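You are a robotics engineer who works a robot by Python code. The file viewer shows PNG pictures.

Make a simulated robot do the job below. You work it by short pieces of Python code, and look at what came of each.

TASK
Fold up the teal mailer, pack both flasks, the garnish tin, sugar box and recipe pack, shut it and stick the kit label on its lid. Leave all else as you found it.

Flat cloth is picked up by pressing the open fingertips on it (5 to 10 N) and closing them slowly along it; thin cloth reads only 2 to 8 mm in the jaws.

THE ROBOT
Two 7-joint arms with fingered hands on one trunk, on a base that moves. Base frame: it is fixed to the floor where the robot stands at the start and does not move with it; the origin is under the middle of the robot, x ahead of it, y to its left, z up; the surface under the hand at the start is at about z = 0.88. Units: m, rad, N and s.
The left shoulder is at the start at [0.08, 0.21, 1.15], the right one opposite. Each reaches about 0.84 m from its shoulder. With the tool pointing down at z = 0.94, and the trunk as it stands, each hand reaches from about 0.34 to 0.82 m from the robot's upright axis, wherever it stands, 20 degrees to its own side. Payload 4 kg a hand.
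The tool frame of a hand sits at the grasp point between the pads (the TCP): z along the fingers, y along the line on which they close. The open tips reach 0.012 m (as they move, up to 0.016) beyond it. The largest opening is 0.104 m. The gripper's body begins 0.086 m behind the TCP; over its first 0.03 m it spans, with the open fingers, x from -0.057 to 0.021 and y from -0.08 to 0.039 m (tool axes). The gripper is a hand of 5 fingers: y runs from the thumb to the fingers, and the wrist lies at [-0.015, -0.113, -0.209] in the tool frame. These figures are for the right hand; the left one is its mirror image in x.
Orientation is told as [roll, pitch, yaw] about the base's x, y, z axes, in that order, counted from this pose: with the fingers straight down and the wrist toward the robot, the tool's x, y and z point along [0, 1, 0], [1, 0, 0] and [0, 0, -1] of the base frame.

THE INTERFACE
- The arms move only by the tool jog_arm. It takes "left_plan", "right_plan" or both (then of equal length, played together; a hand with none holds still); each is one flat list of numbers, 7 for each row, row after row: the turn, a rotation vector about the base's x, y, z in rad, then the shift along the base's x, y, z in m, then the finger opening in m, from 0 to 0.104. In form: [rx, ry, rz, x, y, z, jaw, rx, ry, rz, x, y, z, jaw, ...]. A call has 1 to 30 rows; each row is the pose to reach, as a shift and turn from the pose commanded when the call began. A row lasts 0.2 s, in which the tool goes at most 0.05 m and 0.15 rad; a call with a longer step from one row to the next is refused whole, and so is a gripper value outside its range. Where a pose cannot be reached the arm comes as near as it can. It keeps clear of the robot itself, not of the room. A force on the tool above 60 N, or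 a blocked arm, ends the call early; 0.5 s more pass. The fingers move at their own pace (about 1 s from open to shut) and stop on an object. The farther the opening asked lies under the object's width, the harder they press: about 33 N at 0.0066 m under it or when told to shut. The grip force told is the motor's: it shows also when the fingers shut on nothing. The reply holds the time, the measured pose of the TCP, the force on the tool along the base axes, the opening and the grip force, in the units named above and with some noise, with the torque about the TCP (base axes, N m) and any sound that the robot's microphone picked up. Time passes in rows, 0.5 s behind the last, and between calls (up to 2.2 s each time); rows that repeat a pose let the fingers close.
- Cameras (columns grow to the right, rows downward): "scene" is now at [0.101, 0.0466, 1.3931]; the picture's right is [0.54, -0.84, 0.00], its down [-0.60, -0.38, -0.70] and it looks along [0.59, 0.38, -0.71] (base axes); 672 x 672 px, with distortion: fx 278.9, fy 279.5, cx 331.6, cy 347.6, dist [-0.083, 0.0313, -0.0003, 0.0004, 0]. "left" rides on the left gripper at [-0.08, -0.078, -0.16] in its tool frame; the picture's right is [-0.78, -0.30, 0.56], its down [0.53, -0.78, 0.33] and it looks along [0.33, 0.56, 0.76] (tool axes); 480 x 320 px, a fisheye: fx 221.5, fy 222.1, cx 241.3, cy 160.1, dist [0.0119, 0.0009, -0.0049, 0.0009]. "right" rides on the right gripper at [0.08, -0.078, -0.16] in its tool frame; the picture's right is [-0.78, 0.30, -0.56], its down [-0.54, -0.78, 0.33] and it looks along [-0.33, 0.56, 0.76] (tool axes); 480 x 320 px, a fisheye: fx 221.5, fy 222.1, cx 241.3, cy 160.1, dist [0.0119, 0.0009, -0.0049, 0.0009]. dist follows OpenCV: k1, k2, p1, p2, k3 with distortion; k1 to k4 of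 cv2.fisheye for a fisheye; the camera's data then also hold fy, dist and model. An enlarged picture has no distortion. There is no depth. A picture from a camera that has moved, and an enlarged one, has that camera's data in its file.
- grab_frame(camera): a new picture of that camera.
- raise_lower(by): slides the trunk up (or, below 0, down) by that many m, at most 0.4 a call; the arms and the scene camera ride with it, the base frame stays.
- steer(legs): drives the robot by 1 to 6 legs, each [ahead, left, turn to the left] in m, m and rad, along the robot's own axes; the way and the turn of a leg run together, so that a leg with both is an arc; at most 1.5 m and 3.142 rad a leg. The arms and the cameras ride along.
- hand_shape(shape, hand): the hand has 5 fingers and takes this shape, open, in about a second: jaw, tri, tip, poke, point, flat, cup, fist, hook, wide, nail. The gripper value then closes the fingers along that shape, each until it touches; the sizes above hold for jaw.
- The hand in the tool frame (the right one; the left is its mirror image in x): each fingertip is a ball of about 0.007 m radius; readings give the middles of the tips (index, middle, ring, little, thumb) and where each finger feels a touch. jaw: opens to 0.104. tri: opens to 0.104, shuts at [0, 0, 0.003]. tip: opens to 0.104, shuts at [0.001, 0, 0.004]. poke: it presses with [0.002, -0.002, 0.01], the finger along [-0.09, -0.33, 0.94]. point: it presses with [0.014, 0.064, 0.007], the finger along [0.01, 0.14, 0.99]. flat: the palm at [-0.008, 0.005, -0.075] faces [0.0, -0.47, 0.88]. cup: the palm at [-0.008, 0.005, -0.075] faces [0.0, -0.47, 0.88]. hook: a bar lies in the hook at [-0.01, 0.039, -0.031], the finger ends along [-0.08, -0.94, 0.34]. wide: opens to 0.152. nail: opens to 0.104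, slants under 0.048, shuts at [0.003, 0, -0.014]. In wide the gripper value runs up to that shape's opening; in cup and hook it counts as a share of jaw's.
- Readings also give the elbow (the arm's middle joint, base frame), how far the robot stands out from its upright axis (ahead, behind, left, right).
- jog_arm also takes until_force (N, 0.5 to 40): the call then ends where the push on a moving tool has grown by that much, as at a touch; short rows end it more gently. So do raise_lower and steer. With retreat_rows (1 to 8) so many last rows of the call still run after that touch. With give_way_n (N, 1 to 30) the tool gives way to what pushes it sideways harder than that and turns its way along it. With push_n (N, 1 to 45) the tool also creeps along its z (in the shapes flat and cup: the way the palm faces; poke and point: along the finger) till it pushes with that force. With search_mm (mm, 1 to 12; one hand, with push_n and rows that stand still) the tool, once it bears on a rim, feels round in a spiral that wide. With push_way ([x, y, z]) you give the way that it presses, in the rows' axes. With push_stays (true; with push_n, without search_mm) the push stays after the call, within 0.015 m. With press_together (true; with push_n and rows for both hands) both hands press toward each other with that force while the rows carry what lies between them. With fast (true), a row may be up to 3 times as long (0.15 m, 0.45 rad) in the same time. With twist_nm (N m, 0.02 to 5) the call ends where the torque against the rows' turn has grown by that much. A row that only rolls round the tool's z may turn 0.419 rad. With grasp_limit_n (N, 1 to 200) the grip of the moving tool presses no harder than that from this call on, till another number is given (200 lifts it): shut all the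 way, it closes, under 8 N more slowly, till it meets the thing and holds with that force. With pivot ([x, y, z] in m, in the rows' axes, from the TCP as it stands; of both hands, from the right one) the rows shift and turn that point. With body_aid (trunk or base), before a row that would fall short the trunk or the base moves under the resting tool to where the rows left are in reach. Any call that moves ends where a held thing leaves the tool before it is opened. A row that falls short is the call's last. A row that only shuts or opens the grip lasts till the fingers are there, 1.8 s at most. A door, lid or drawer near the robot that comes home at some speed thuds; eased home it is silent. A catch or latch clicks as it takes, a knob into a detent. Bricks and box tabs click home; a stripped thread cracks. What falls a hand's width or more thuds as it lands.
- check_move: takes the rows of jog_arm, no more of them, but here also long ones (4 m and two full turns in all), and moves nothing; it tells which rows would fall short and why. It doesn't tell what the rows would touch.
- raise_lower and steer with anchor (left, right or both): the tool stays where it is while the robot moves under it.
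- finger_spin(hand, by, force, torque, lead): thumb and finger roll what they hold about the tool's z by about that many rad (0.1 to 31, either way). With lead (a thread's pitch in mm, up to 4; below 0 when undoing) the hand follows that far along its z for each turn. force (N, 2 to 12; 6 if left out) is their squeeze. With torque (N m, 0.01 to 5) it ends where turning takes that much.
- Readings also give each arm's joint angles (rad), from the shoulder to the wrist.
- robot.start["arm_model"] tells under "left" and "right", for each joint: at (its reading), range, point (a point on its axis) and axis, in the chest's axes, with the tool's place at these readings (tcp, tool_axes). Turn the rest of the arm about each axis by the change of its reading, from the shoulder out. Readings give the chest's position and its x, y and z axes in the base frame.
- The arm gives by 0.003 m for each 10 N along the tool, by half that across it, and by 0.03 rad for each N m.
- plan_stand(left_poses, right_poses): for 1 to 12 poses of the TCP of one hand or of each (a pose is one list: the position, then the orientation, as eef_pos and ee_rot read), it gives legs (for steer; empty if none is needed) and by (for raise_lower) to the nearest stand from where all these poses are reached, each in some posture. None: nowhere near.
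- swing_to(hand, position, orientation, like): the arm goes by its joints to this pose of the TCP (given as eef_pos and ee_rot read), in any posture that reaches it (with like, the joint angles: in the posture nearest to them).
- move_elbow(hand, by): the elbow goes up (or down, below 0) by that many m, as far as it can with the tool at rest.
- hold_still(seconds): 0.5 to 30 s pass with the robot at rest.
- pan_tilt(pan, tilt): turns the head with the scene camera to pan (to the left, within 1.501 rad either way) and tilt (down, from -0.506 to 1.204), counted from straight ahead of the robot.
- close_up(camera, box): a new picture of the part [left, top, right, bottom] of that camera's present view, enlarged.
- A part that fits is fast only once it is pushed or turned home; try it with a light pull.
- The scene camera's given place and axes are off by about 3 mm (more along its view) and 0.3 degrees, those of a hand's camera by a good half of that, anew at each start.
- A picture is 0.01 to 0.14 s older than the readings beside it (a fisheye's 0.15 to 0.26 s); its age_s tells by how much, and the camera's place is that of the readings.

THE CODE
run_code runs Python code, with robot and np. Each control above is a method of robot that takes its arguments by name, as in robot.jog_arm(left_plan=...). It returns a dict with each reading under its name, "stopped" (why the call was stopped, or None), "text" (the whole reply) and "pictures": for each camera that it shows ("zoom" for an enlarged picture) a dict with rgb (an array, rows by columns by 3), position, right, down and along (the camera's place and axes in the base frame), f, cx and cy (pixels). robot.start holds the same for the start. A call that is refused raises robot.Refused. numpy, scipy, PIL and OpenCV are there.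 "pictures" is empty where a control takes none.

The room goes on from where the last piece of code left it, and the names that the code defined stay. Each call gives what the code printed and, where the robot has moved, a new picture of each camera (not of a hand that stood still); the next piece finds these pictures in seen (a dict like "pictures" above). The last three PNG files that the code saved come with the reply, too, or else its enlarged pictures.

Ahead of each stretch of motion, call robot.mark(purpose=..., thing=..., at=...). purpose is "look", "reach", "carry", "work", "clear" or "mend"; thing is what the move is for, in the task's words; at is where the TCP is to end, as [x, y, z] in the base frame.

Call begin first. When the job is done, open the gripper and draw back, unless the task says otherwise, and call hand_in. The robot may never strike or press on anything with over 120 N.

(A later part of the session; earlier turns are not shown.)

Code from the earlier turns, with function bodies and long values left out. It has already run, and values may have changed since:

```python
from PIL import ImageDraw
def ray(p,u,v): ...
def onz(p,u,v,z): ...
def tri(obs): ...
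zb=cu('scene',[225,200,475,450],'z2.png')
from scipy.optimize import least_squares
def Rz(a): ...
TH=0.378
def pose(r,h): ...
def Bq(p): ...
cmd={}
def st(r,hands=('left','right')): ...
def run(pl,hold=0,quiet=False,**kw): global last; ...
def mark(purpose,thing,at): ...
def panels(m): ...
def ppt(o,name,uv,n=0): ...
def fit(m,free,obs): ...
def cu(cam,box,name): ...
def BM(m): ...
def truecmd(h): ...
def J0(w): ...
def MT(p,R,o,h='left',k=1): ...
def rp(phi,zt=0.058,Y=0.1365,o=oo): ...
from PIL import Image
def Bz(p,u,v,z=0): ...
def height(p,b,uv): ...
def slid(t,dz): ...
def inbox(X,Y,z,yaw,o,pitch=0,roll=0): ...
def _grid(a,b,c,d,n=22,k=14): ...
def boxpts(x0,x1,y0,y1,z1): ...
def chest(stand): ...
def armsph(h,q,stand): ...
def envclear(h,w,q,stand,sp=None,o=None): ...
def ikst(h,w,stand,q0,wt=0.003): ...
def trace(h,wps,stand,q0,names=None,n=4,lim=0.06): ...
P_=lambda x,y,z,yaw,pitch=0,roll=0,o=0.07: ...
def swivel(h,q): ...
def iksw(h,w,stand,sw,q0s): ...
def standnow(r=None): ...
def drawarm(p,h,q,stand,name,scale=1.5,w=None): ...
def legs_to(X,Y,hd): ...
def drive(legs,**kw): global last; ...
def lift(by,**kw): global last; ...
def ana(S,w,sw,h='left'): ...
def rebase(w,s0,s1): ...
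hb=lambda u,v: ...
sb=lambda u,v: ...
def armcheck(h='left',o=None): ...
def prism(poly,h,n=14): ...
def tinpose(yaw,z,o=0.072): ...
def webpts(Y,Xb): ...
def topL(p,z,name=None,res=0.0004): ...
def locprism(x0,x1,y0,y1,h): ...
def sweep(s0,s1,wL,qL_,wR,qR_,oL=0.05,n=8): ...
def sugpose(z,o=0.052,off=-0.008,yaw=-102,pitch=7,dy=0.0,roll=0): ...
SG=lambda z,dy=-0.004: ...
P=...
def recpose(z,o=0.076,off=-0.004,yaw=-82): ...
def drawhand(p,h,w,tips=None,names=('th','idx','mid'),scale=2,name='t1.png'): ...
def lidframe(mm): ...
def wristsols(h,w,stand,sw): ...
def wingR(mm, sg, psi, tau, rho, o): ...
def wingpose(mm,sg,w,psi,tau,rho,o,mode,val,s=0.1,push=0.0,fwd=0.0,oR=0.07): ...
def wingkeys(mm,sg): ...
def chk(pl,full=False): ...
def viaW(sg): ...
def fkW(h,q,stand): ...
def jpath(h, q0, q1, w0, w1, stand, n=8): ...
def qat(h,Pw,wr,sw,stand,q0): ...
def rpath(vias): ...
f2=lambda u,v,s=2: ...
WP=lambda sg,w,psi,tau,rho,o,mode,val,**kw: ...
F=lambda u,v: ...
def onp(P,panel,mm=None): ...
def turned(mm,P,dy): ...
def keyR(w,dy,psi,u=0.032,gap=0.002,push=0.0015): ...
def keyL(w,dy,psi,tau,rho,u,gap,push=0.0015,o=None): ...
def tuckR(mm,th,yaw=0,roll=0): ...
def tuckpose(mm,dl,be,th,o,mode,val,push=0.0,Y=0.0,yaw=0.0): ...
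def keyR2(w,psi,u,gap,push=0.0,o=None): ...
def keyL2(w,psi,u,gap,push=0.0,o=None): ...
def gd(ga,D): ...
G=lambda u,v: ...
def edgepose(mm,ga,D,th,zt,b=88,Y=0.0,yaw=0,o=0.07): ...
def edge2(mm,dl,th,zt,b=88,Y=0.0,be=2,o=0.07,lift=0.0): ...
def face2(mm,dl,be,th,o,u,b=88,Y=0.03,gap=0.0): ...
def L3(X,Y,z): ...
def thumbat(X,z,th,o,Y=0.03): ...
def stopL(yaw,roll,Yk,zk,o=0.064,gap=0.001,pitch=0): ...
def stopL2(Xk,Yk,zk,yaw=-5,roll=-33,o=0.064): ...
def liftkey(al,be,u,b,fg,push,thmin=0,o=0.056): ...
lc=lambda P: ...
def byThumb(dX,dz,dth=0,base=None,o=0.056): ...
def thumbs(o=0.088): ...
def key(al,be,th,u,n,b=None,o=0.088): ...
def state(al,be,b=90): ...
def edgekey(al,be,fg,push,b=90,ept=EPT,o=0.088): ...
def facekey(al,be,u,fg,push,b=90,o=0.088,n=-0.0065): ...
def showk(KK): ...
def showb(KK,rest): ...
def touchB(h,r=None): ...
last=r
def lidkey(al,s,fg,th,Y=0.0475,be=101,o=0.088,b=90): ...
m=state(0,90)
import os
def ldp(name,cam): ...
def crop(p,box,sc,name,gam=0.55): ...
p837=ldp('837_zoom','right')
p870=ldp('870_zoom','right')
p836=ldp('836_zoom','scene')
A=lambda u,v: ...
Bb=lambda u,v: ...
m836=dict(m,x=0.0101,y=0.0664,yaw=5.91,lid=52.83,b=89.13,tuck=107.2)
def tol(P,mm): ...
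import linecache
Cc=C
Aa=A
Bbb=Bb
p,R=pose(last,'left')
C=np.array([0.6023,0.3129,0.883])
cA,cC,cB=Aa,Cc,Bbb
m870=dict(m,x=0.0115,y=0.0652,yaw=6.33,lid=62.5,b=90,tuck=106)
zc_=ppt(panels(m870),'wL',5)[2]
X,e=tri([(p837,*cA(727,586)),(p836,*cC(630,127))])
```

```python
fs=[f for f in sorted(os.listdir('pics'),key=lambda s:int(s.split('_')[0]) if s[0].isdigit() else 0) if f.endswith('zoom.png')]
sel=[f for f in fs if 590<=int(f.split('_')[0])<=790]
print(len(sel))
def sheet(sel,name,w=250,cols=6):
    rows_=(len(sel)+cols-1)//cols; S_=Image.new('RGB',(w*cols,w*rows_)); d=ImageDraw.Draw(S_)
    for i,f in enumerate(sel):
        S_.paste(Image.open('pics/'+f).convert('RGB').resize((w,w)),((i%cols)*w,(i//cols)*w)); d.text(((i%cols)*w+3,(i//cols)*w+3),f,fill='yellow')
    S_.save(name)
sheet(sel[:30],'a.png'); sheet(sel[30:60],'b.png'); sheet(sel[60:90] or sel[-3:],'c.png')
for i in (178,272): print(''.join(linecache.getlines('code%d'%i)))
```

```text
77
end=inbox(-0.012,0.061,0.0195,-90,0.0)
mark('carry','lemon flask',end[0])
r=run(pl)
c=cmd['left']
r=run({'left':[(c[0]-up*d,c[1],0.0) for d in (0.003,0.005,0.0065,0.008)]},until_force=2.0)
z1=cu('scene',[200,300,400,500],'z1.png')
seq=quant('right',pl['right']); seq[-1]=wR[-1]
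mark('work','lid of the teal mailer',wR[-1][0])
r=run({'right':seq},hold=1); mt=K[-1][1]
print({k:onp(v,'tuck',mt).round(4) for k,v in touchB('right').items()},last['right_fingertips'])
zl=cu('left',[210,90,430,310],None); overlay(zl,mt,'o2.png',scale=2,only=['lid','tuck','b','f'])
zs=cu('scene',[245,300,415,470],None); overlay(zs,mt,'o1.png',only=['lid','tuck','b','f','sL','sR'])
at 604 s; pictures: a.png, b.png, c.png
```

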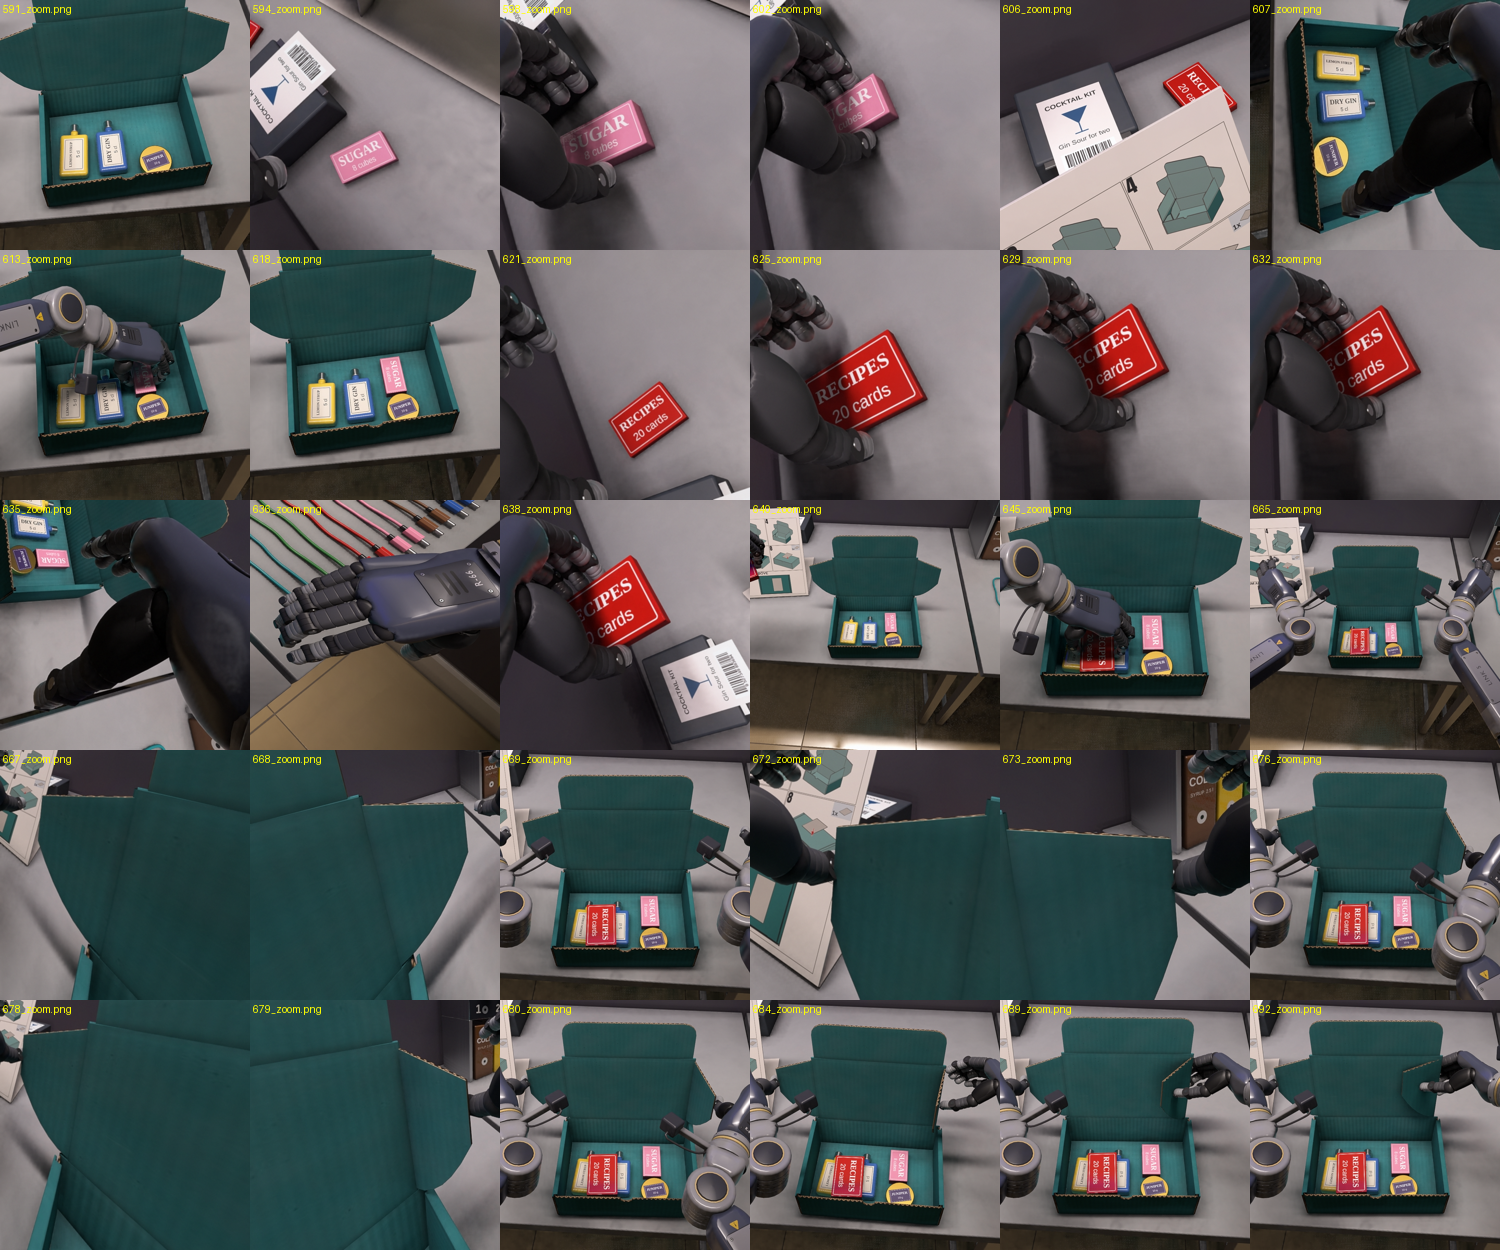

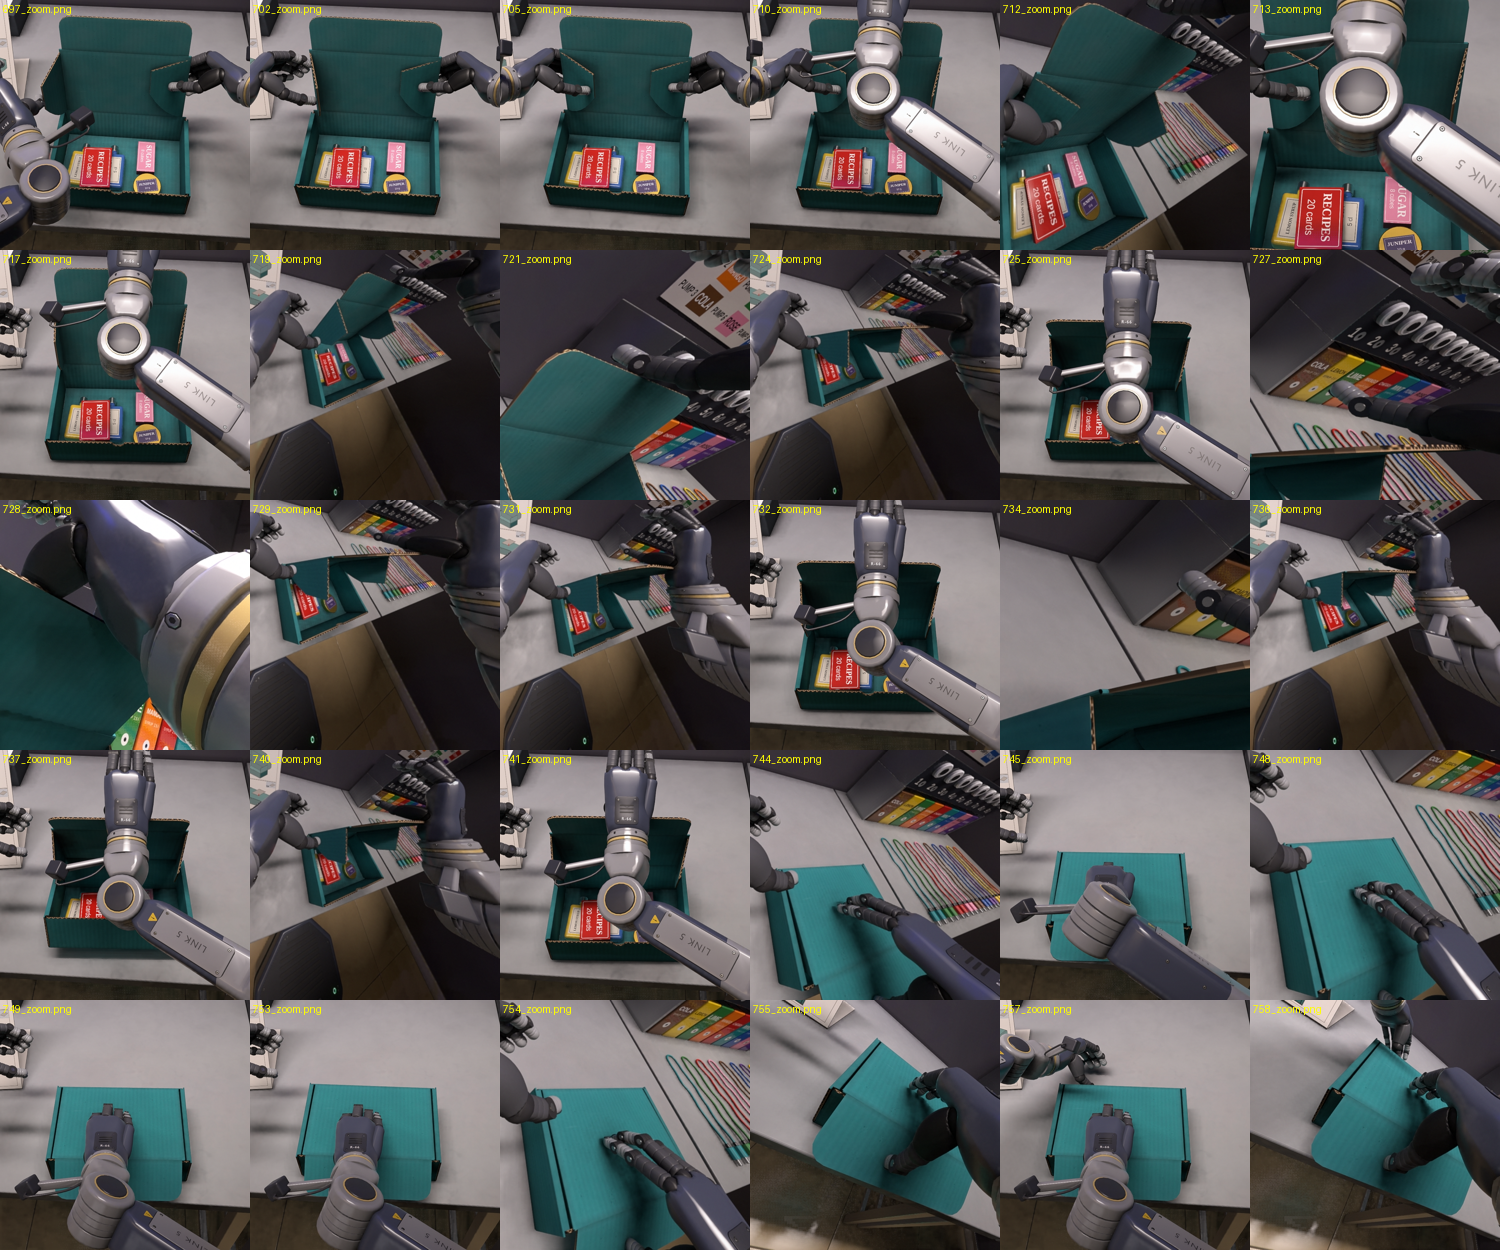

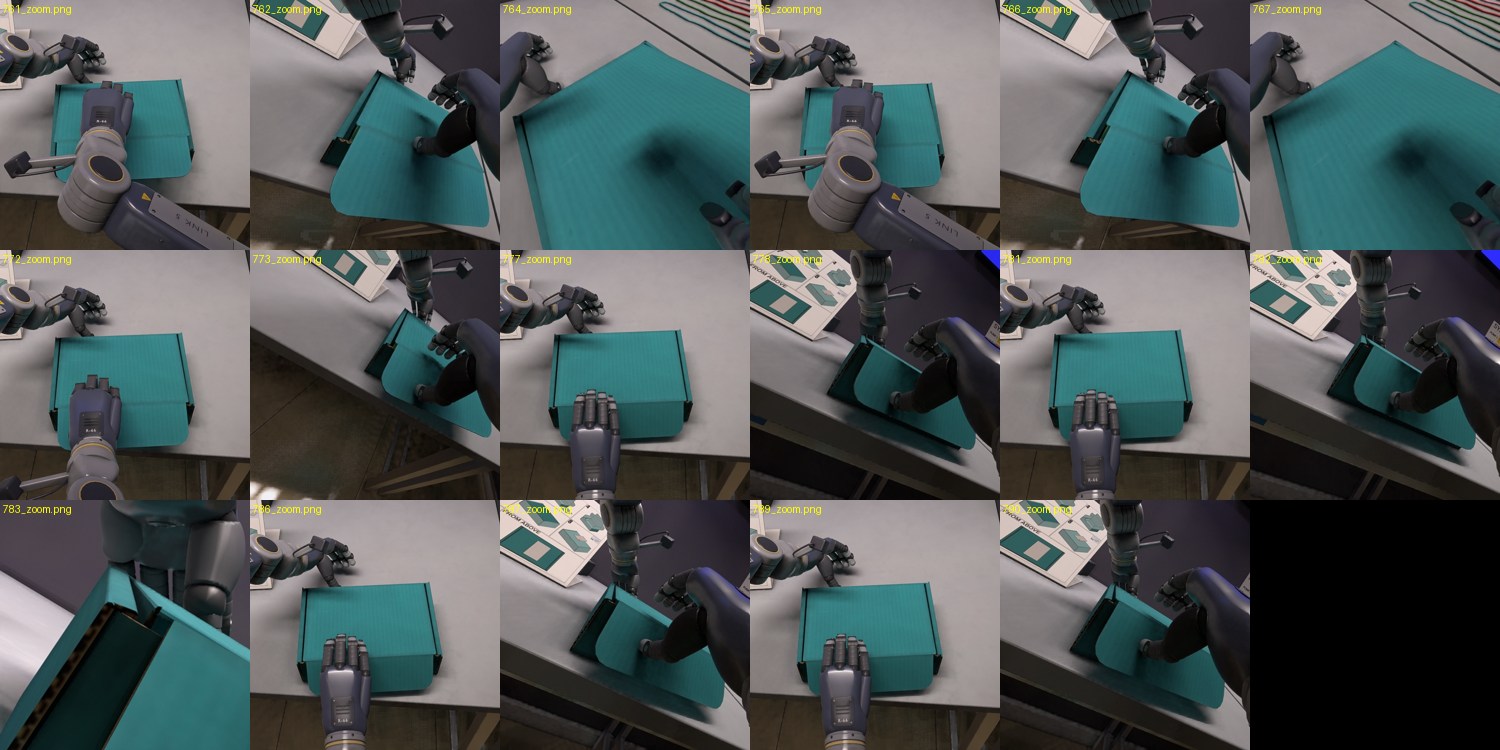

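```python
p717=ldp('717_zoom','scene'); p741=ldp('741_zoom','scene'); p618=ldp('618_zoom','scene')
crop(p717,(100,330,560,600),2.2,'a.png',0.7); crop(p741,(100,330,560,600),2.2,'b.png',0.7); crop(p618,(80,220,600,580),2,'c.png',0.7)
```

```text
at 604 s; pictures: a.png, b.png, c.png
```

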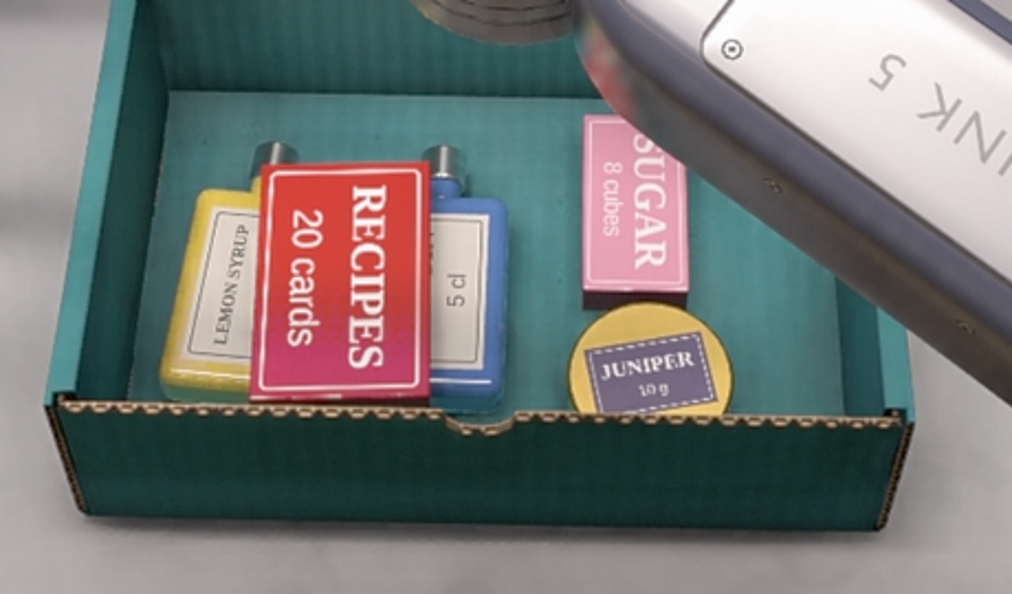

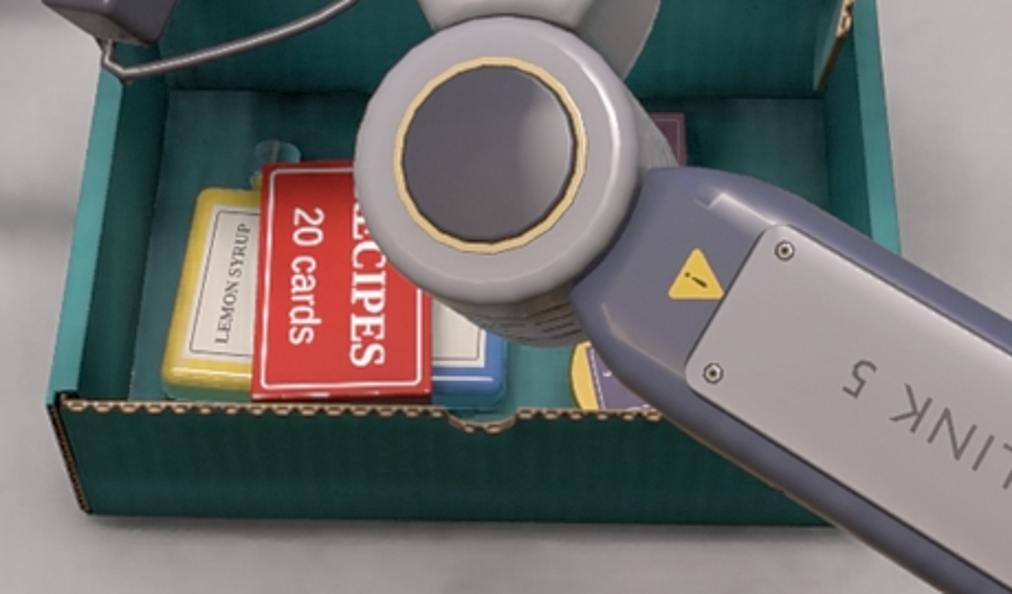

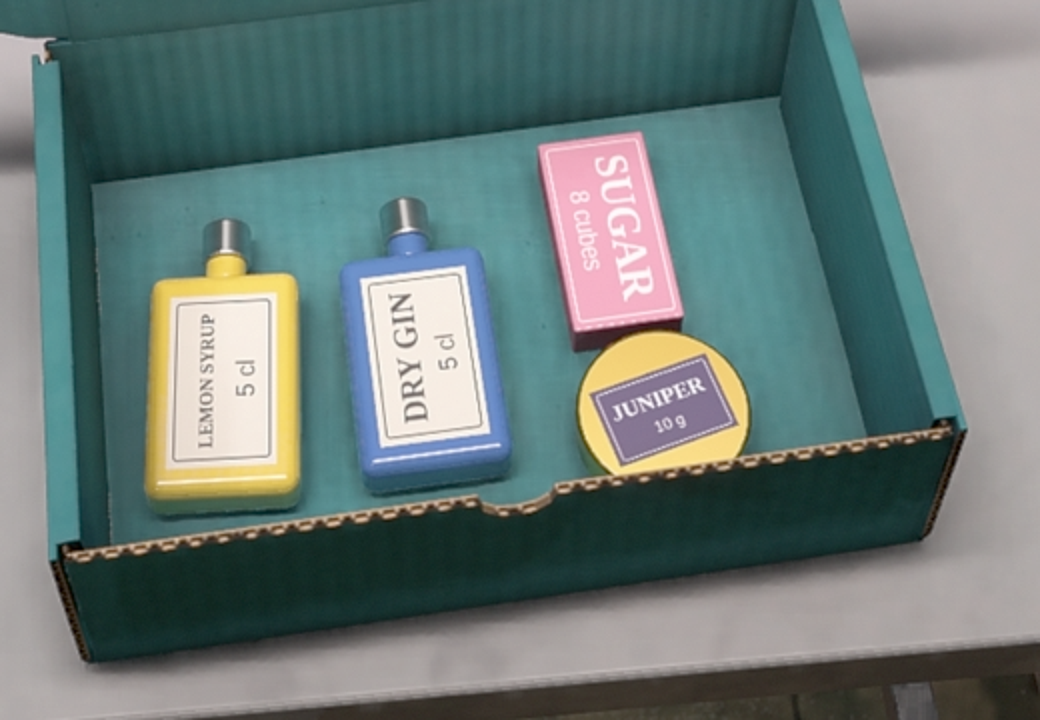

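```python
p748=ldp('748_zoom','left'); p754=ldp('754_zoom','left'); p755=ldp('755_zoom','right')
crop(p748,(0,100,480,480),2,'a.png',0.7); crop(p755,(60,40,360,340),3,'b.png',0.7)
z2=cu('right',[130,95,230,195],None); crop(z2,(0,0,480,480),2,'c.png',0.6)
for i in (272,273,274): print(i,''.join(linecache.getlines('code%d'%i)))
```

```text
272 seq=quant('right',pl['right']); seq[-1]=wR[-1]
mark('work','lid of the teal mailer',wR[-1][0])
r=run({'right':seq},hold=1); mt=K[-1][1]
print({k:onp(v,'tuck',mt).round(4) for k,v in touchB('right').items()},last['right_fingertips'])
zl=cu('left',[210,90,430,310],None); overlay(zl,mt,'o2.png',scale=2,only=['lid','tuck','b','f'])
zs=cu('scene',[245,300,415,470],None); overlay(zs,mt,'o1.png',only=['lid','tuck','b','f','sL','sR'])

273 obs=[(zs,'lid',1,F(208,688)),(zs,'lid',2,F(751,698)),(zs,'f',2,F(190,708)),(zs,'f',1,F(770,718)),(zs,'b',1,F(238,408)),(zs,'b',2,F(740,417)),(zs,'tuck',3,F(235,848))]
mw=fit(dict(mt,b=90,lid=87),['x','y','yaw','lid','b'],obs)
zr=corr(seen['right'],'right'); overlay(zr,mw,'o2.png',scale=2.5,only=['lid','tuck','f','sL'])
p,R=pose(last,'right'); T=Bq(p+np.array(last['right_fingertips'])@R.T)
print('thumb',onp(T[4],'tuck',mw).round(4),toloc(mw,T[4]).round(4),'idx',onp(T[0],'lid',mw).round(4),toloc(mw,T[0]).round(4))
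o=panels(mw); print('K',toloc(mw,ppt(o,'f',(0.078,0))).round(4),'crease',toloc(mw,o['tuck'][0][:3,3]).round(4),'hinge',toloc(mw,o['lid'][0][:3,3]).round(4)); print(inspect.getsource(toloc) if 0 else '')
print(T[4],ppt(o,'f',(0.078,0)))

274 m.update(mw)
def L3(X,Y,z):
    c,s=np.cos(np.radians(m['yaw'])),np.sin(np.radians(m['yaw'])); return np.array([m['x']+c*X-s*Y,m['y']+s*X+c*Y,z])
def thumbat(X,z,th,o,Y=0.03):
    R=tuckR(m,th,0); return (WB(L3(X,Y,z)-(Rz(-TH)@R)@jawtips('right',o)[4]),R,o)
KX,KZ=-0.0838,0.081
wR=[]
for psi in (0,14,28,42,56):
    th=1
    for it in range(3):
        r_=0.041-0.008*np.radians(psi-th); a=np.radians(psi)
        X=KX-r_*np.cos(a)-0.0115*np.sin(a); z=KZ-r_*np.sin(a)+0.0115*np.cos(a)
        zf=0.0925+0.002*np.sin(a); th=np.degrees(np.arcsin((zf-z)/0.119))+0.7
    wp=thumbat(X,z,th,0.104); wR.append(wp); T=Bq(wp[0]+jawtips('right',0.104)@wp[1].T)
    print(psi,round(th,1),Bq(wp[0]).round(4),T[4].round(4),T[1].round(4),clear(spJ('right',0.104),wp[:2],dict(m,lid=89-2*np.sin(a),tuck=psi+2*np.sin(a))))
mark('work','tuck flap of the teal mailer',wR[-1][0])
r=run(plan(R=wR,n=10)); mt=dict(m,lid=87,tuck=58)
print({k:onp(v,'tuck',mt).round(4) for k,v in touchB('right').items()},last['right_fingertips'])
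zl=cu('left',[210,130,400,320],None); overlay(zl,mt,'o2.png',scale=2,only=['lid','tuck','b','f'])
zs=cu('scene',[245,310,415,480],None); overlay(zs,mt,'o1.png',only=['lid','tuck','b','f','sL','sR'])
at 604 s; pictures: a.png, b.png, c.png
```

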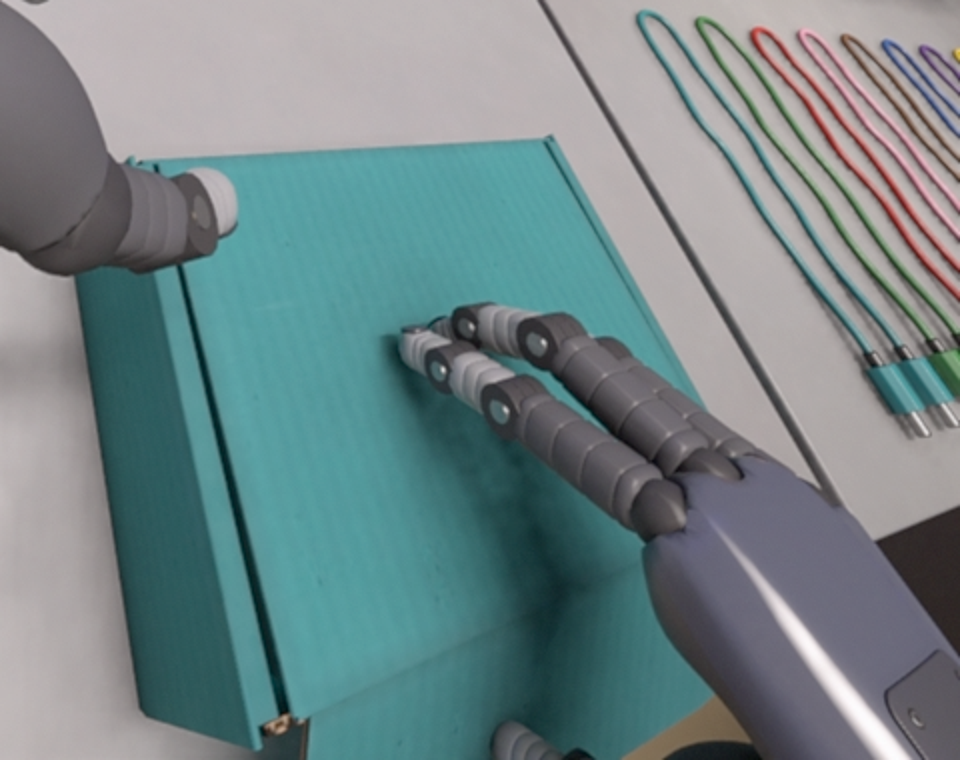

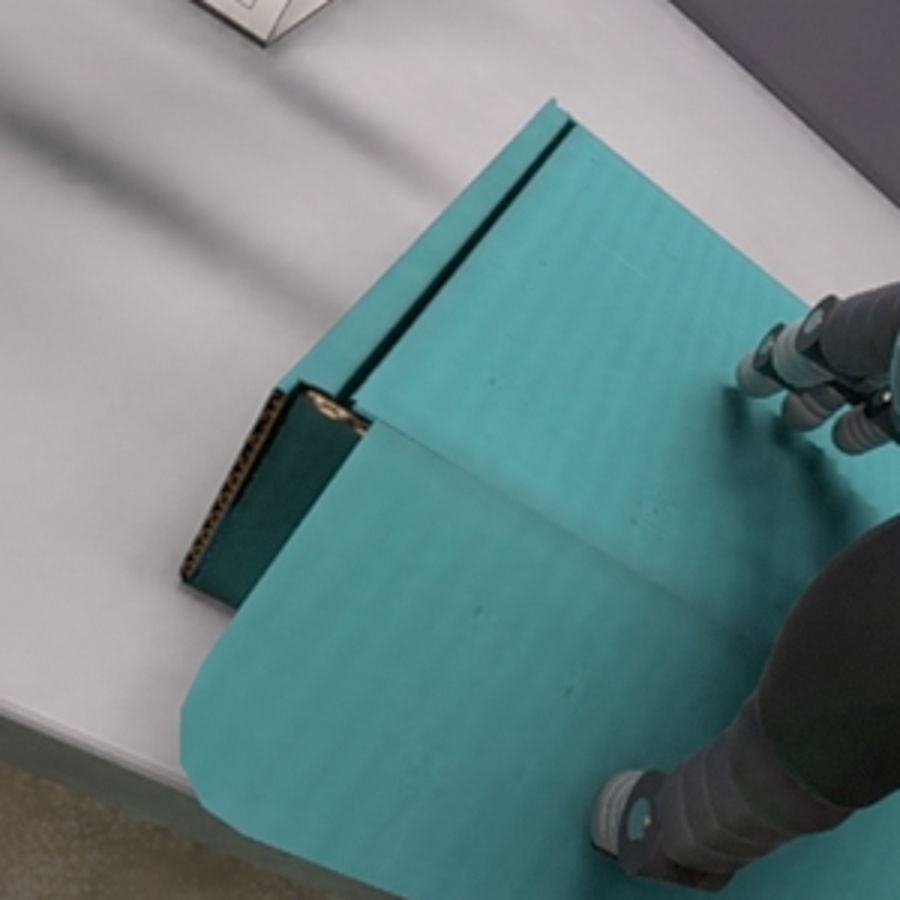

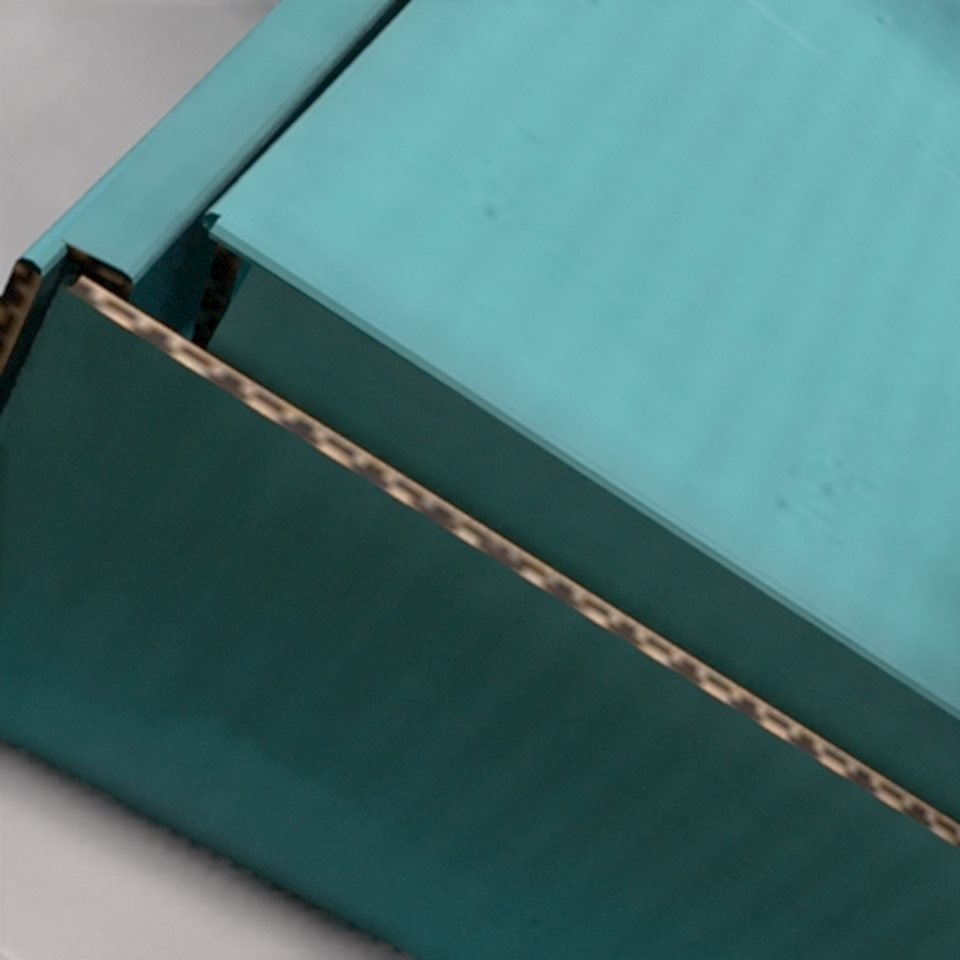

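```python
p869=ldp('869_zoom','right'); p868=ldp('868_zoom','scene')
crop(p869,(270,310,360,380),10,'a.png',0.5)
z3=cu('right',[225,150,285,210],None); crop(z3,(0,0,480,480),2,'b.png',0.45)
z4=cu('scene',[355,395,395,435],None); crop(z4,(0,0,672,672),1.4,'c.png',0.55)
# tin circle from the open-box picture
m717=fit(dict(m,x=0,y=0.07,yaw=0,f=90),['x','y','yaw','f'],[(p717,'f',2,np.array([100+58/2.2,330+403/2.2])),(p717,'f',1,np.array([100+902/2.2,330+423/2.2])),(p717,'f',3,np.array([100+88/2.2,330+514/2.2])),(p717,'f',0,np.array([100+882/2.2,330+530/2.2]))])
c7=lambda u,v:(100+(u+.5)/2.2-.5,330+(v+.5)/2.2-.5)
for z in (0.02,0.024):
    Q=np.array([tol(Bz(p717,*c7(*uv),z),m717) for uv in [(570,370),(578,338),(610,310),(650,302),(700,315),(728,348),(733,385),(726,410),(577,405)]])
    s=least_squares(lambda x:np.hypot(Q[:,0]-x[0],Q[:,1]-x[1])-x[2],[-0.04,-0.05,0.027]); print(z,s.x.round(4),s.fun.round(4))
print('floor corners',tol(Bz(p717,*c7(168,90),0.004),m717),'left foot',tol(Bz(p717,*c7(128,398),0.004),m717),'flask',tol(Bz(p717,*c7(160,372),0.02),m717),tol(Bz(p717,*c7(196,200),0.02),m717))
```

```text
{'x': 0.0053, 'y': 0.0674, 'yaw': 0.775, 'f': 89.7028} res [ 0.9  0.5  0.1 -0.3  3.2  0.1 -4.2  0.7]
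0.02 [-0.036  -0.0539  0.0271] [-0.0001  0.0004 -0.0001 -0.0006  0.0004  0.0003 -0.0003 -0.0001  0.    ]
0.024 [-0.038  -0.0537  0.0269] [-0.0001  0.0004 -0.0001 -0.0006  0.0005  0.0003 -0.0002 -0.0001  0.    ]
floor corners [0.0822 0.1221 0.004 ] left foot [-0.0405  0.1204  0.004 ] flask [-0.039   0.1081  0.02  ] [0.0263 0.1037 0.02  ]
at 604 s; pictures: a.png, b.png, c.png
```

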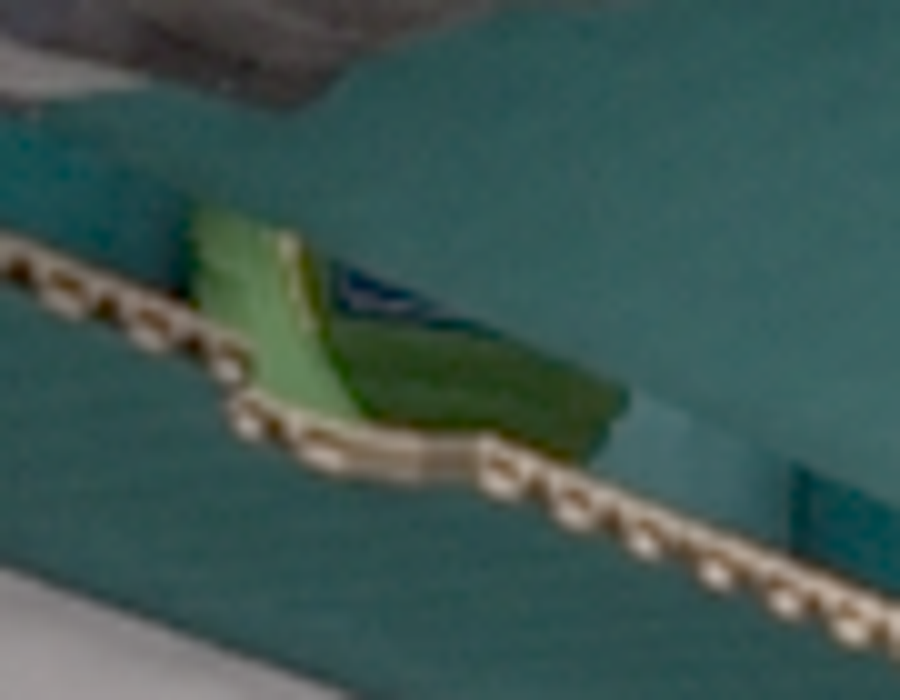

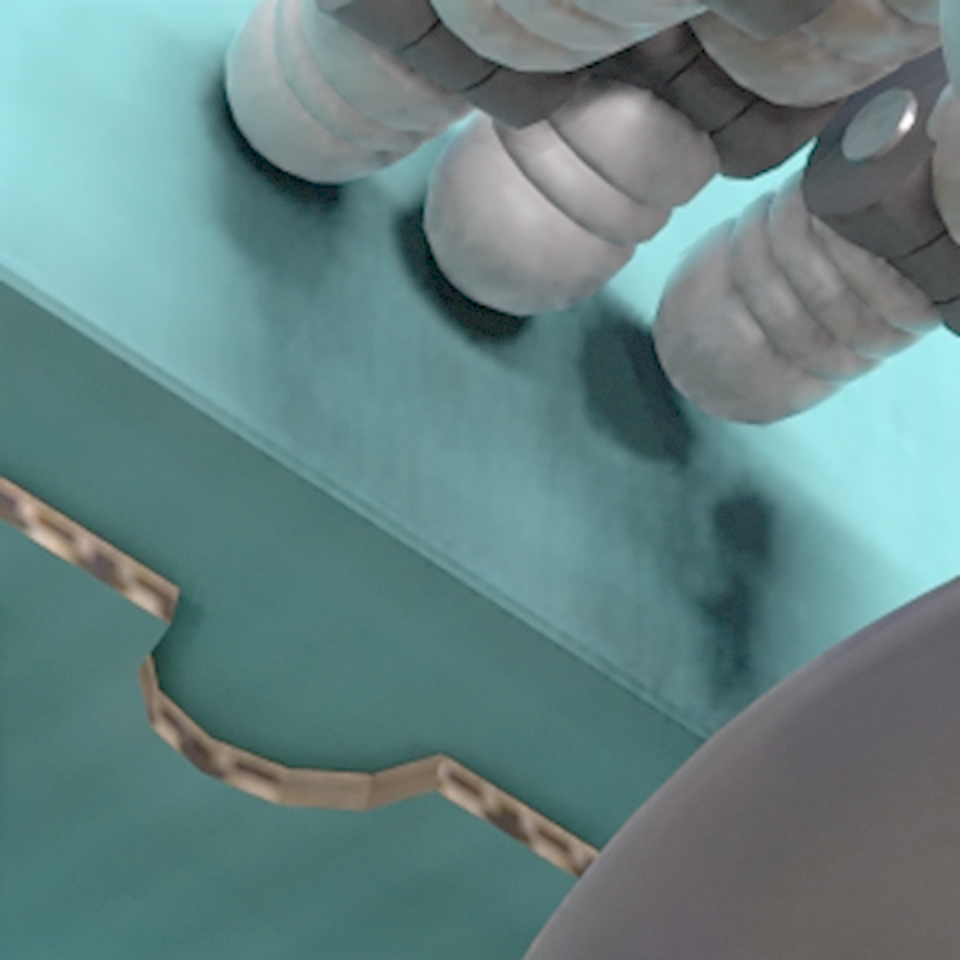

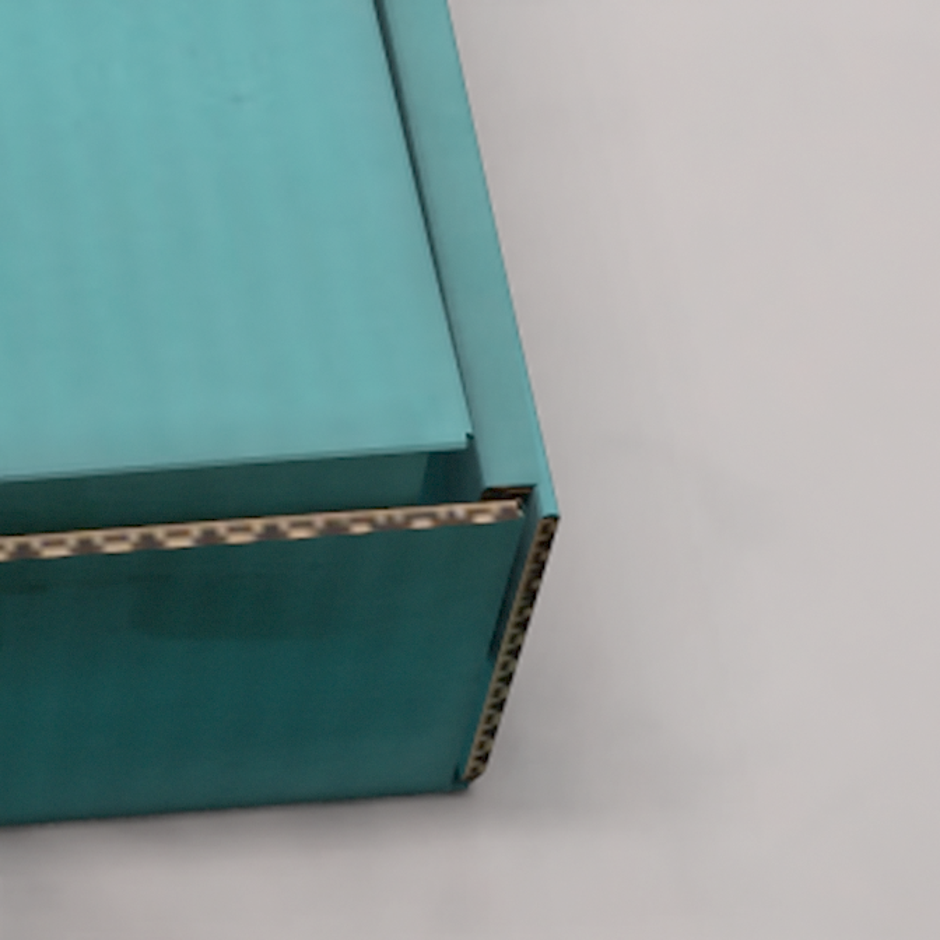

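```python
zs=cu('scene',[245,310,415,480],None); zr=cu('right',[80,50,350,320],None)
H2=lambda u,v:np.array([(u+.5)/2-.5,(v+.5)/2-.5]); H4=lambda u,v:np.array([(u+.5)/1.4-.5,(v+.5)/1.4-.5])
obs=[(z2,'lid',1,H2(213,222)),(z4,'lid',2,H4(468,440)),(z4,'f',1,H4(520,508)),(z2,'f',2,H2(78,285)),(zs,'b',1,F(225,366)),(zs,'b',2,F(723,334)),(zr,'f',3,G(275,371)),(z4,'f',0,H4(463,788)),(zr,'b',1,G(486,92))]
m=fit(dict(m,lid=85),['x','y','yaw','f','b','lid'],obs)
def onY(p,uv,Y,mm):
    Bi=np.linalg.inv(BM(mm)); o_=(Bi@np.r_[Bq(p['position']),1])[:3]; d=Bi[:3,:3]@(Rz(-TH)@ray(p,*uv)[0]); q=o_+d*(Y-o_[1])/d[1]; q[2]+=mm['z']; return q.round(4)
print('tuck L edge',[onY(z2,H2(*uv),0.112,m) for uv in [(243,262),(207,345)]])
print('tuck R edge',[onY(z4,H4(*uv),-0.112,m) for uv in [(430,452),(422,503)]])
print('wing front edge',[onY(z2,H2(*uv),0.1155,m) for uv in [(228,252),(200,338)]])
o=panels(m); print('crease',tol(o['tuck'][0][:3,3],m),'wall top',tol(ppt(o,'f',(0.078,0)),m),'hinge',tol(o['lid'][0][:3,3],m))
p,R=pose(last,'right'); print('touch',tol(touchB('right')['mid'],m))
```

```text
{'x': 0.0095, 'y': 0.064, 'yaw': 6.341, 'f': 91.0314, 'b': 90.3225, 'lid': 84.9702} res [-0.4  2.   2.  -2.1  5.9 -1.4 -4.  -3.7  3.8 -0.1  1.7  1.8  0.8 -0.2 -5.4  1.2  1.2  1.4]
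tuck L edge [array([-0.0852,  0.112 ,  0.1018]), array([-0.0801,  0.112 ,  0.0839])]
tuck R edge [array([-0.0776, -0.112 ,  0.0932]), array([-0.079 , -0.112 ,  0.0826])]
wing front edge [array([-0.0721,  0.1155,  0.0881]), array([-0.0618,  0.1155,  0.0633])]
crease [-0.0769  0.      0.095 ] wall top [-0.0796  0.      0.081 ] hinge [0.0806 0.     0.082 ]
touch [-0.0492  0.0056  0.0925]
at 604 s; pictures: 889_zoom.png, 890_zoom.png
```

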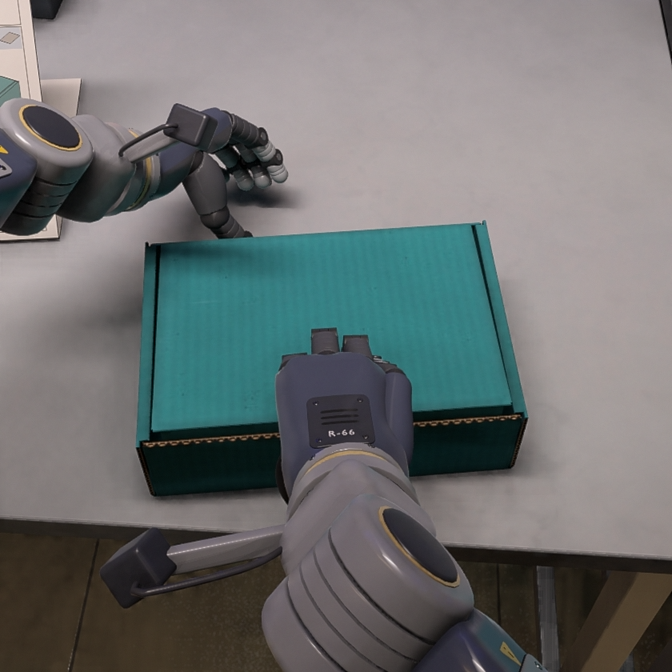

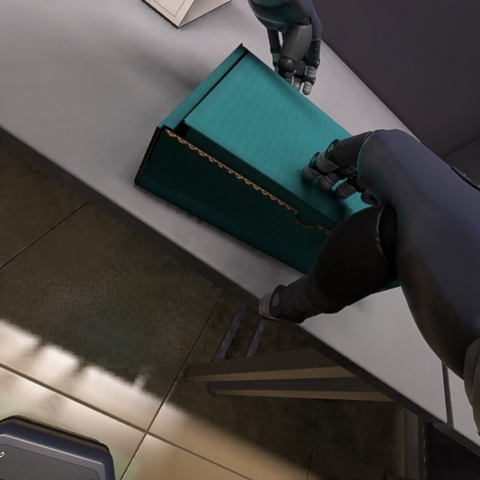

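```python
truecmd('right'); c=cmd['right']; up=np.array([0,0,1.])
mark('work','teal mailer: press the lid home',c[0]-up*0.012)
r=run({'right':[(c[0]-up*d,c[1],0.088) for d in np.arange(1,9)*0.002]},until_force=14)
print({k:tol(v,m) for k,v in touchB('right').items()})
z2=cu('right',[130,95,230,195],None); crop(z2,(0,0,480,480),2,'a.png',0.6)
z4=cu('scene',[355,395,395,435],None); crop(z4,(0,0,672,672),1.4,'b.png',0.55)
```

```text
right commanded [-0.0959  0.068   0.092 ] was [-0.0943  0.068   0.0939]
right B [-0.0925  0.0693  0.0934] roll,-pitch,yaw [ -0.2 -13.7   6.5] F [-0.6 -1.5  4.4] T [-0.03 -0.21 -0.05] open 0.0879 grip 0.0 q [ 0.12 -0.01 -0.94  1.75 -0.64 -1.1   0.84]
  > right_touch: [-, [-0.0103, 0.0509, 0.0129], -, -, -]
  > right joints allow a turn about the tool's z of: [2.793, -4.363]
  > stopped in row 7 (right hand): the force on the tool changed by as much as was asked; the commanded pose now lies on the row's line, as far along as the tool got
STOPPED stopped in row 7 (right hand): the force on the tool changed by as much as was asked; the commanded pose now lies on the row's line, as far along as the tool got
{'mid': array([-0.0483,  0.0064,  0.093 ])}
at 606 s; pictures: scene, a.png, b.png
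```

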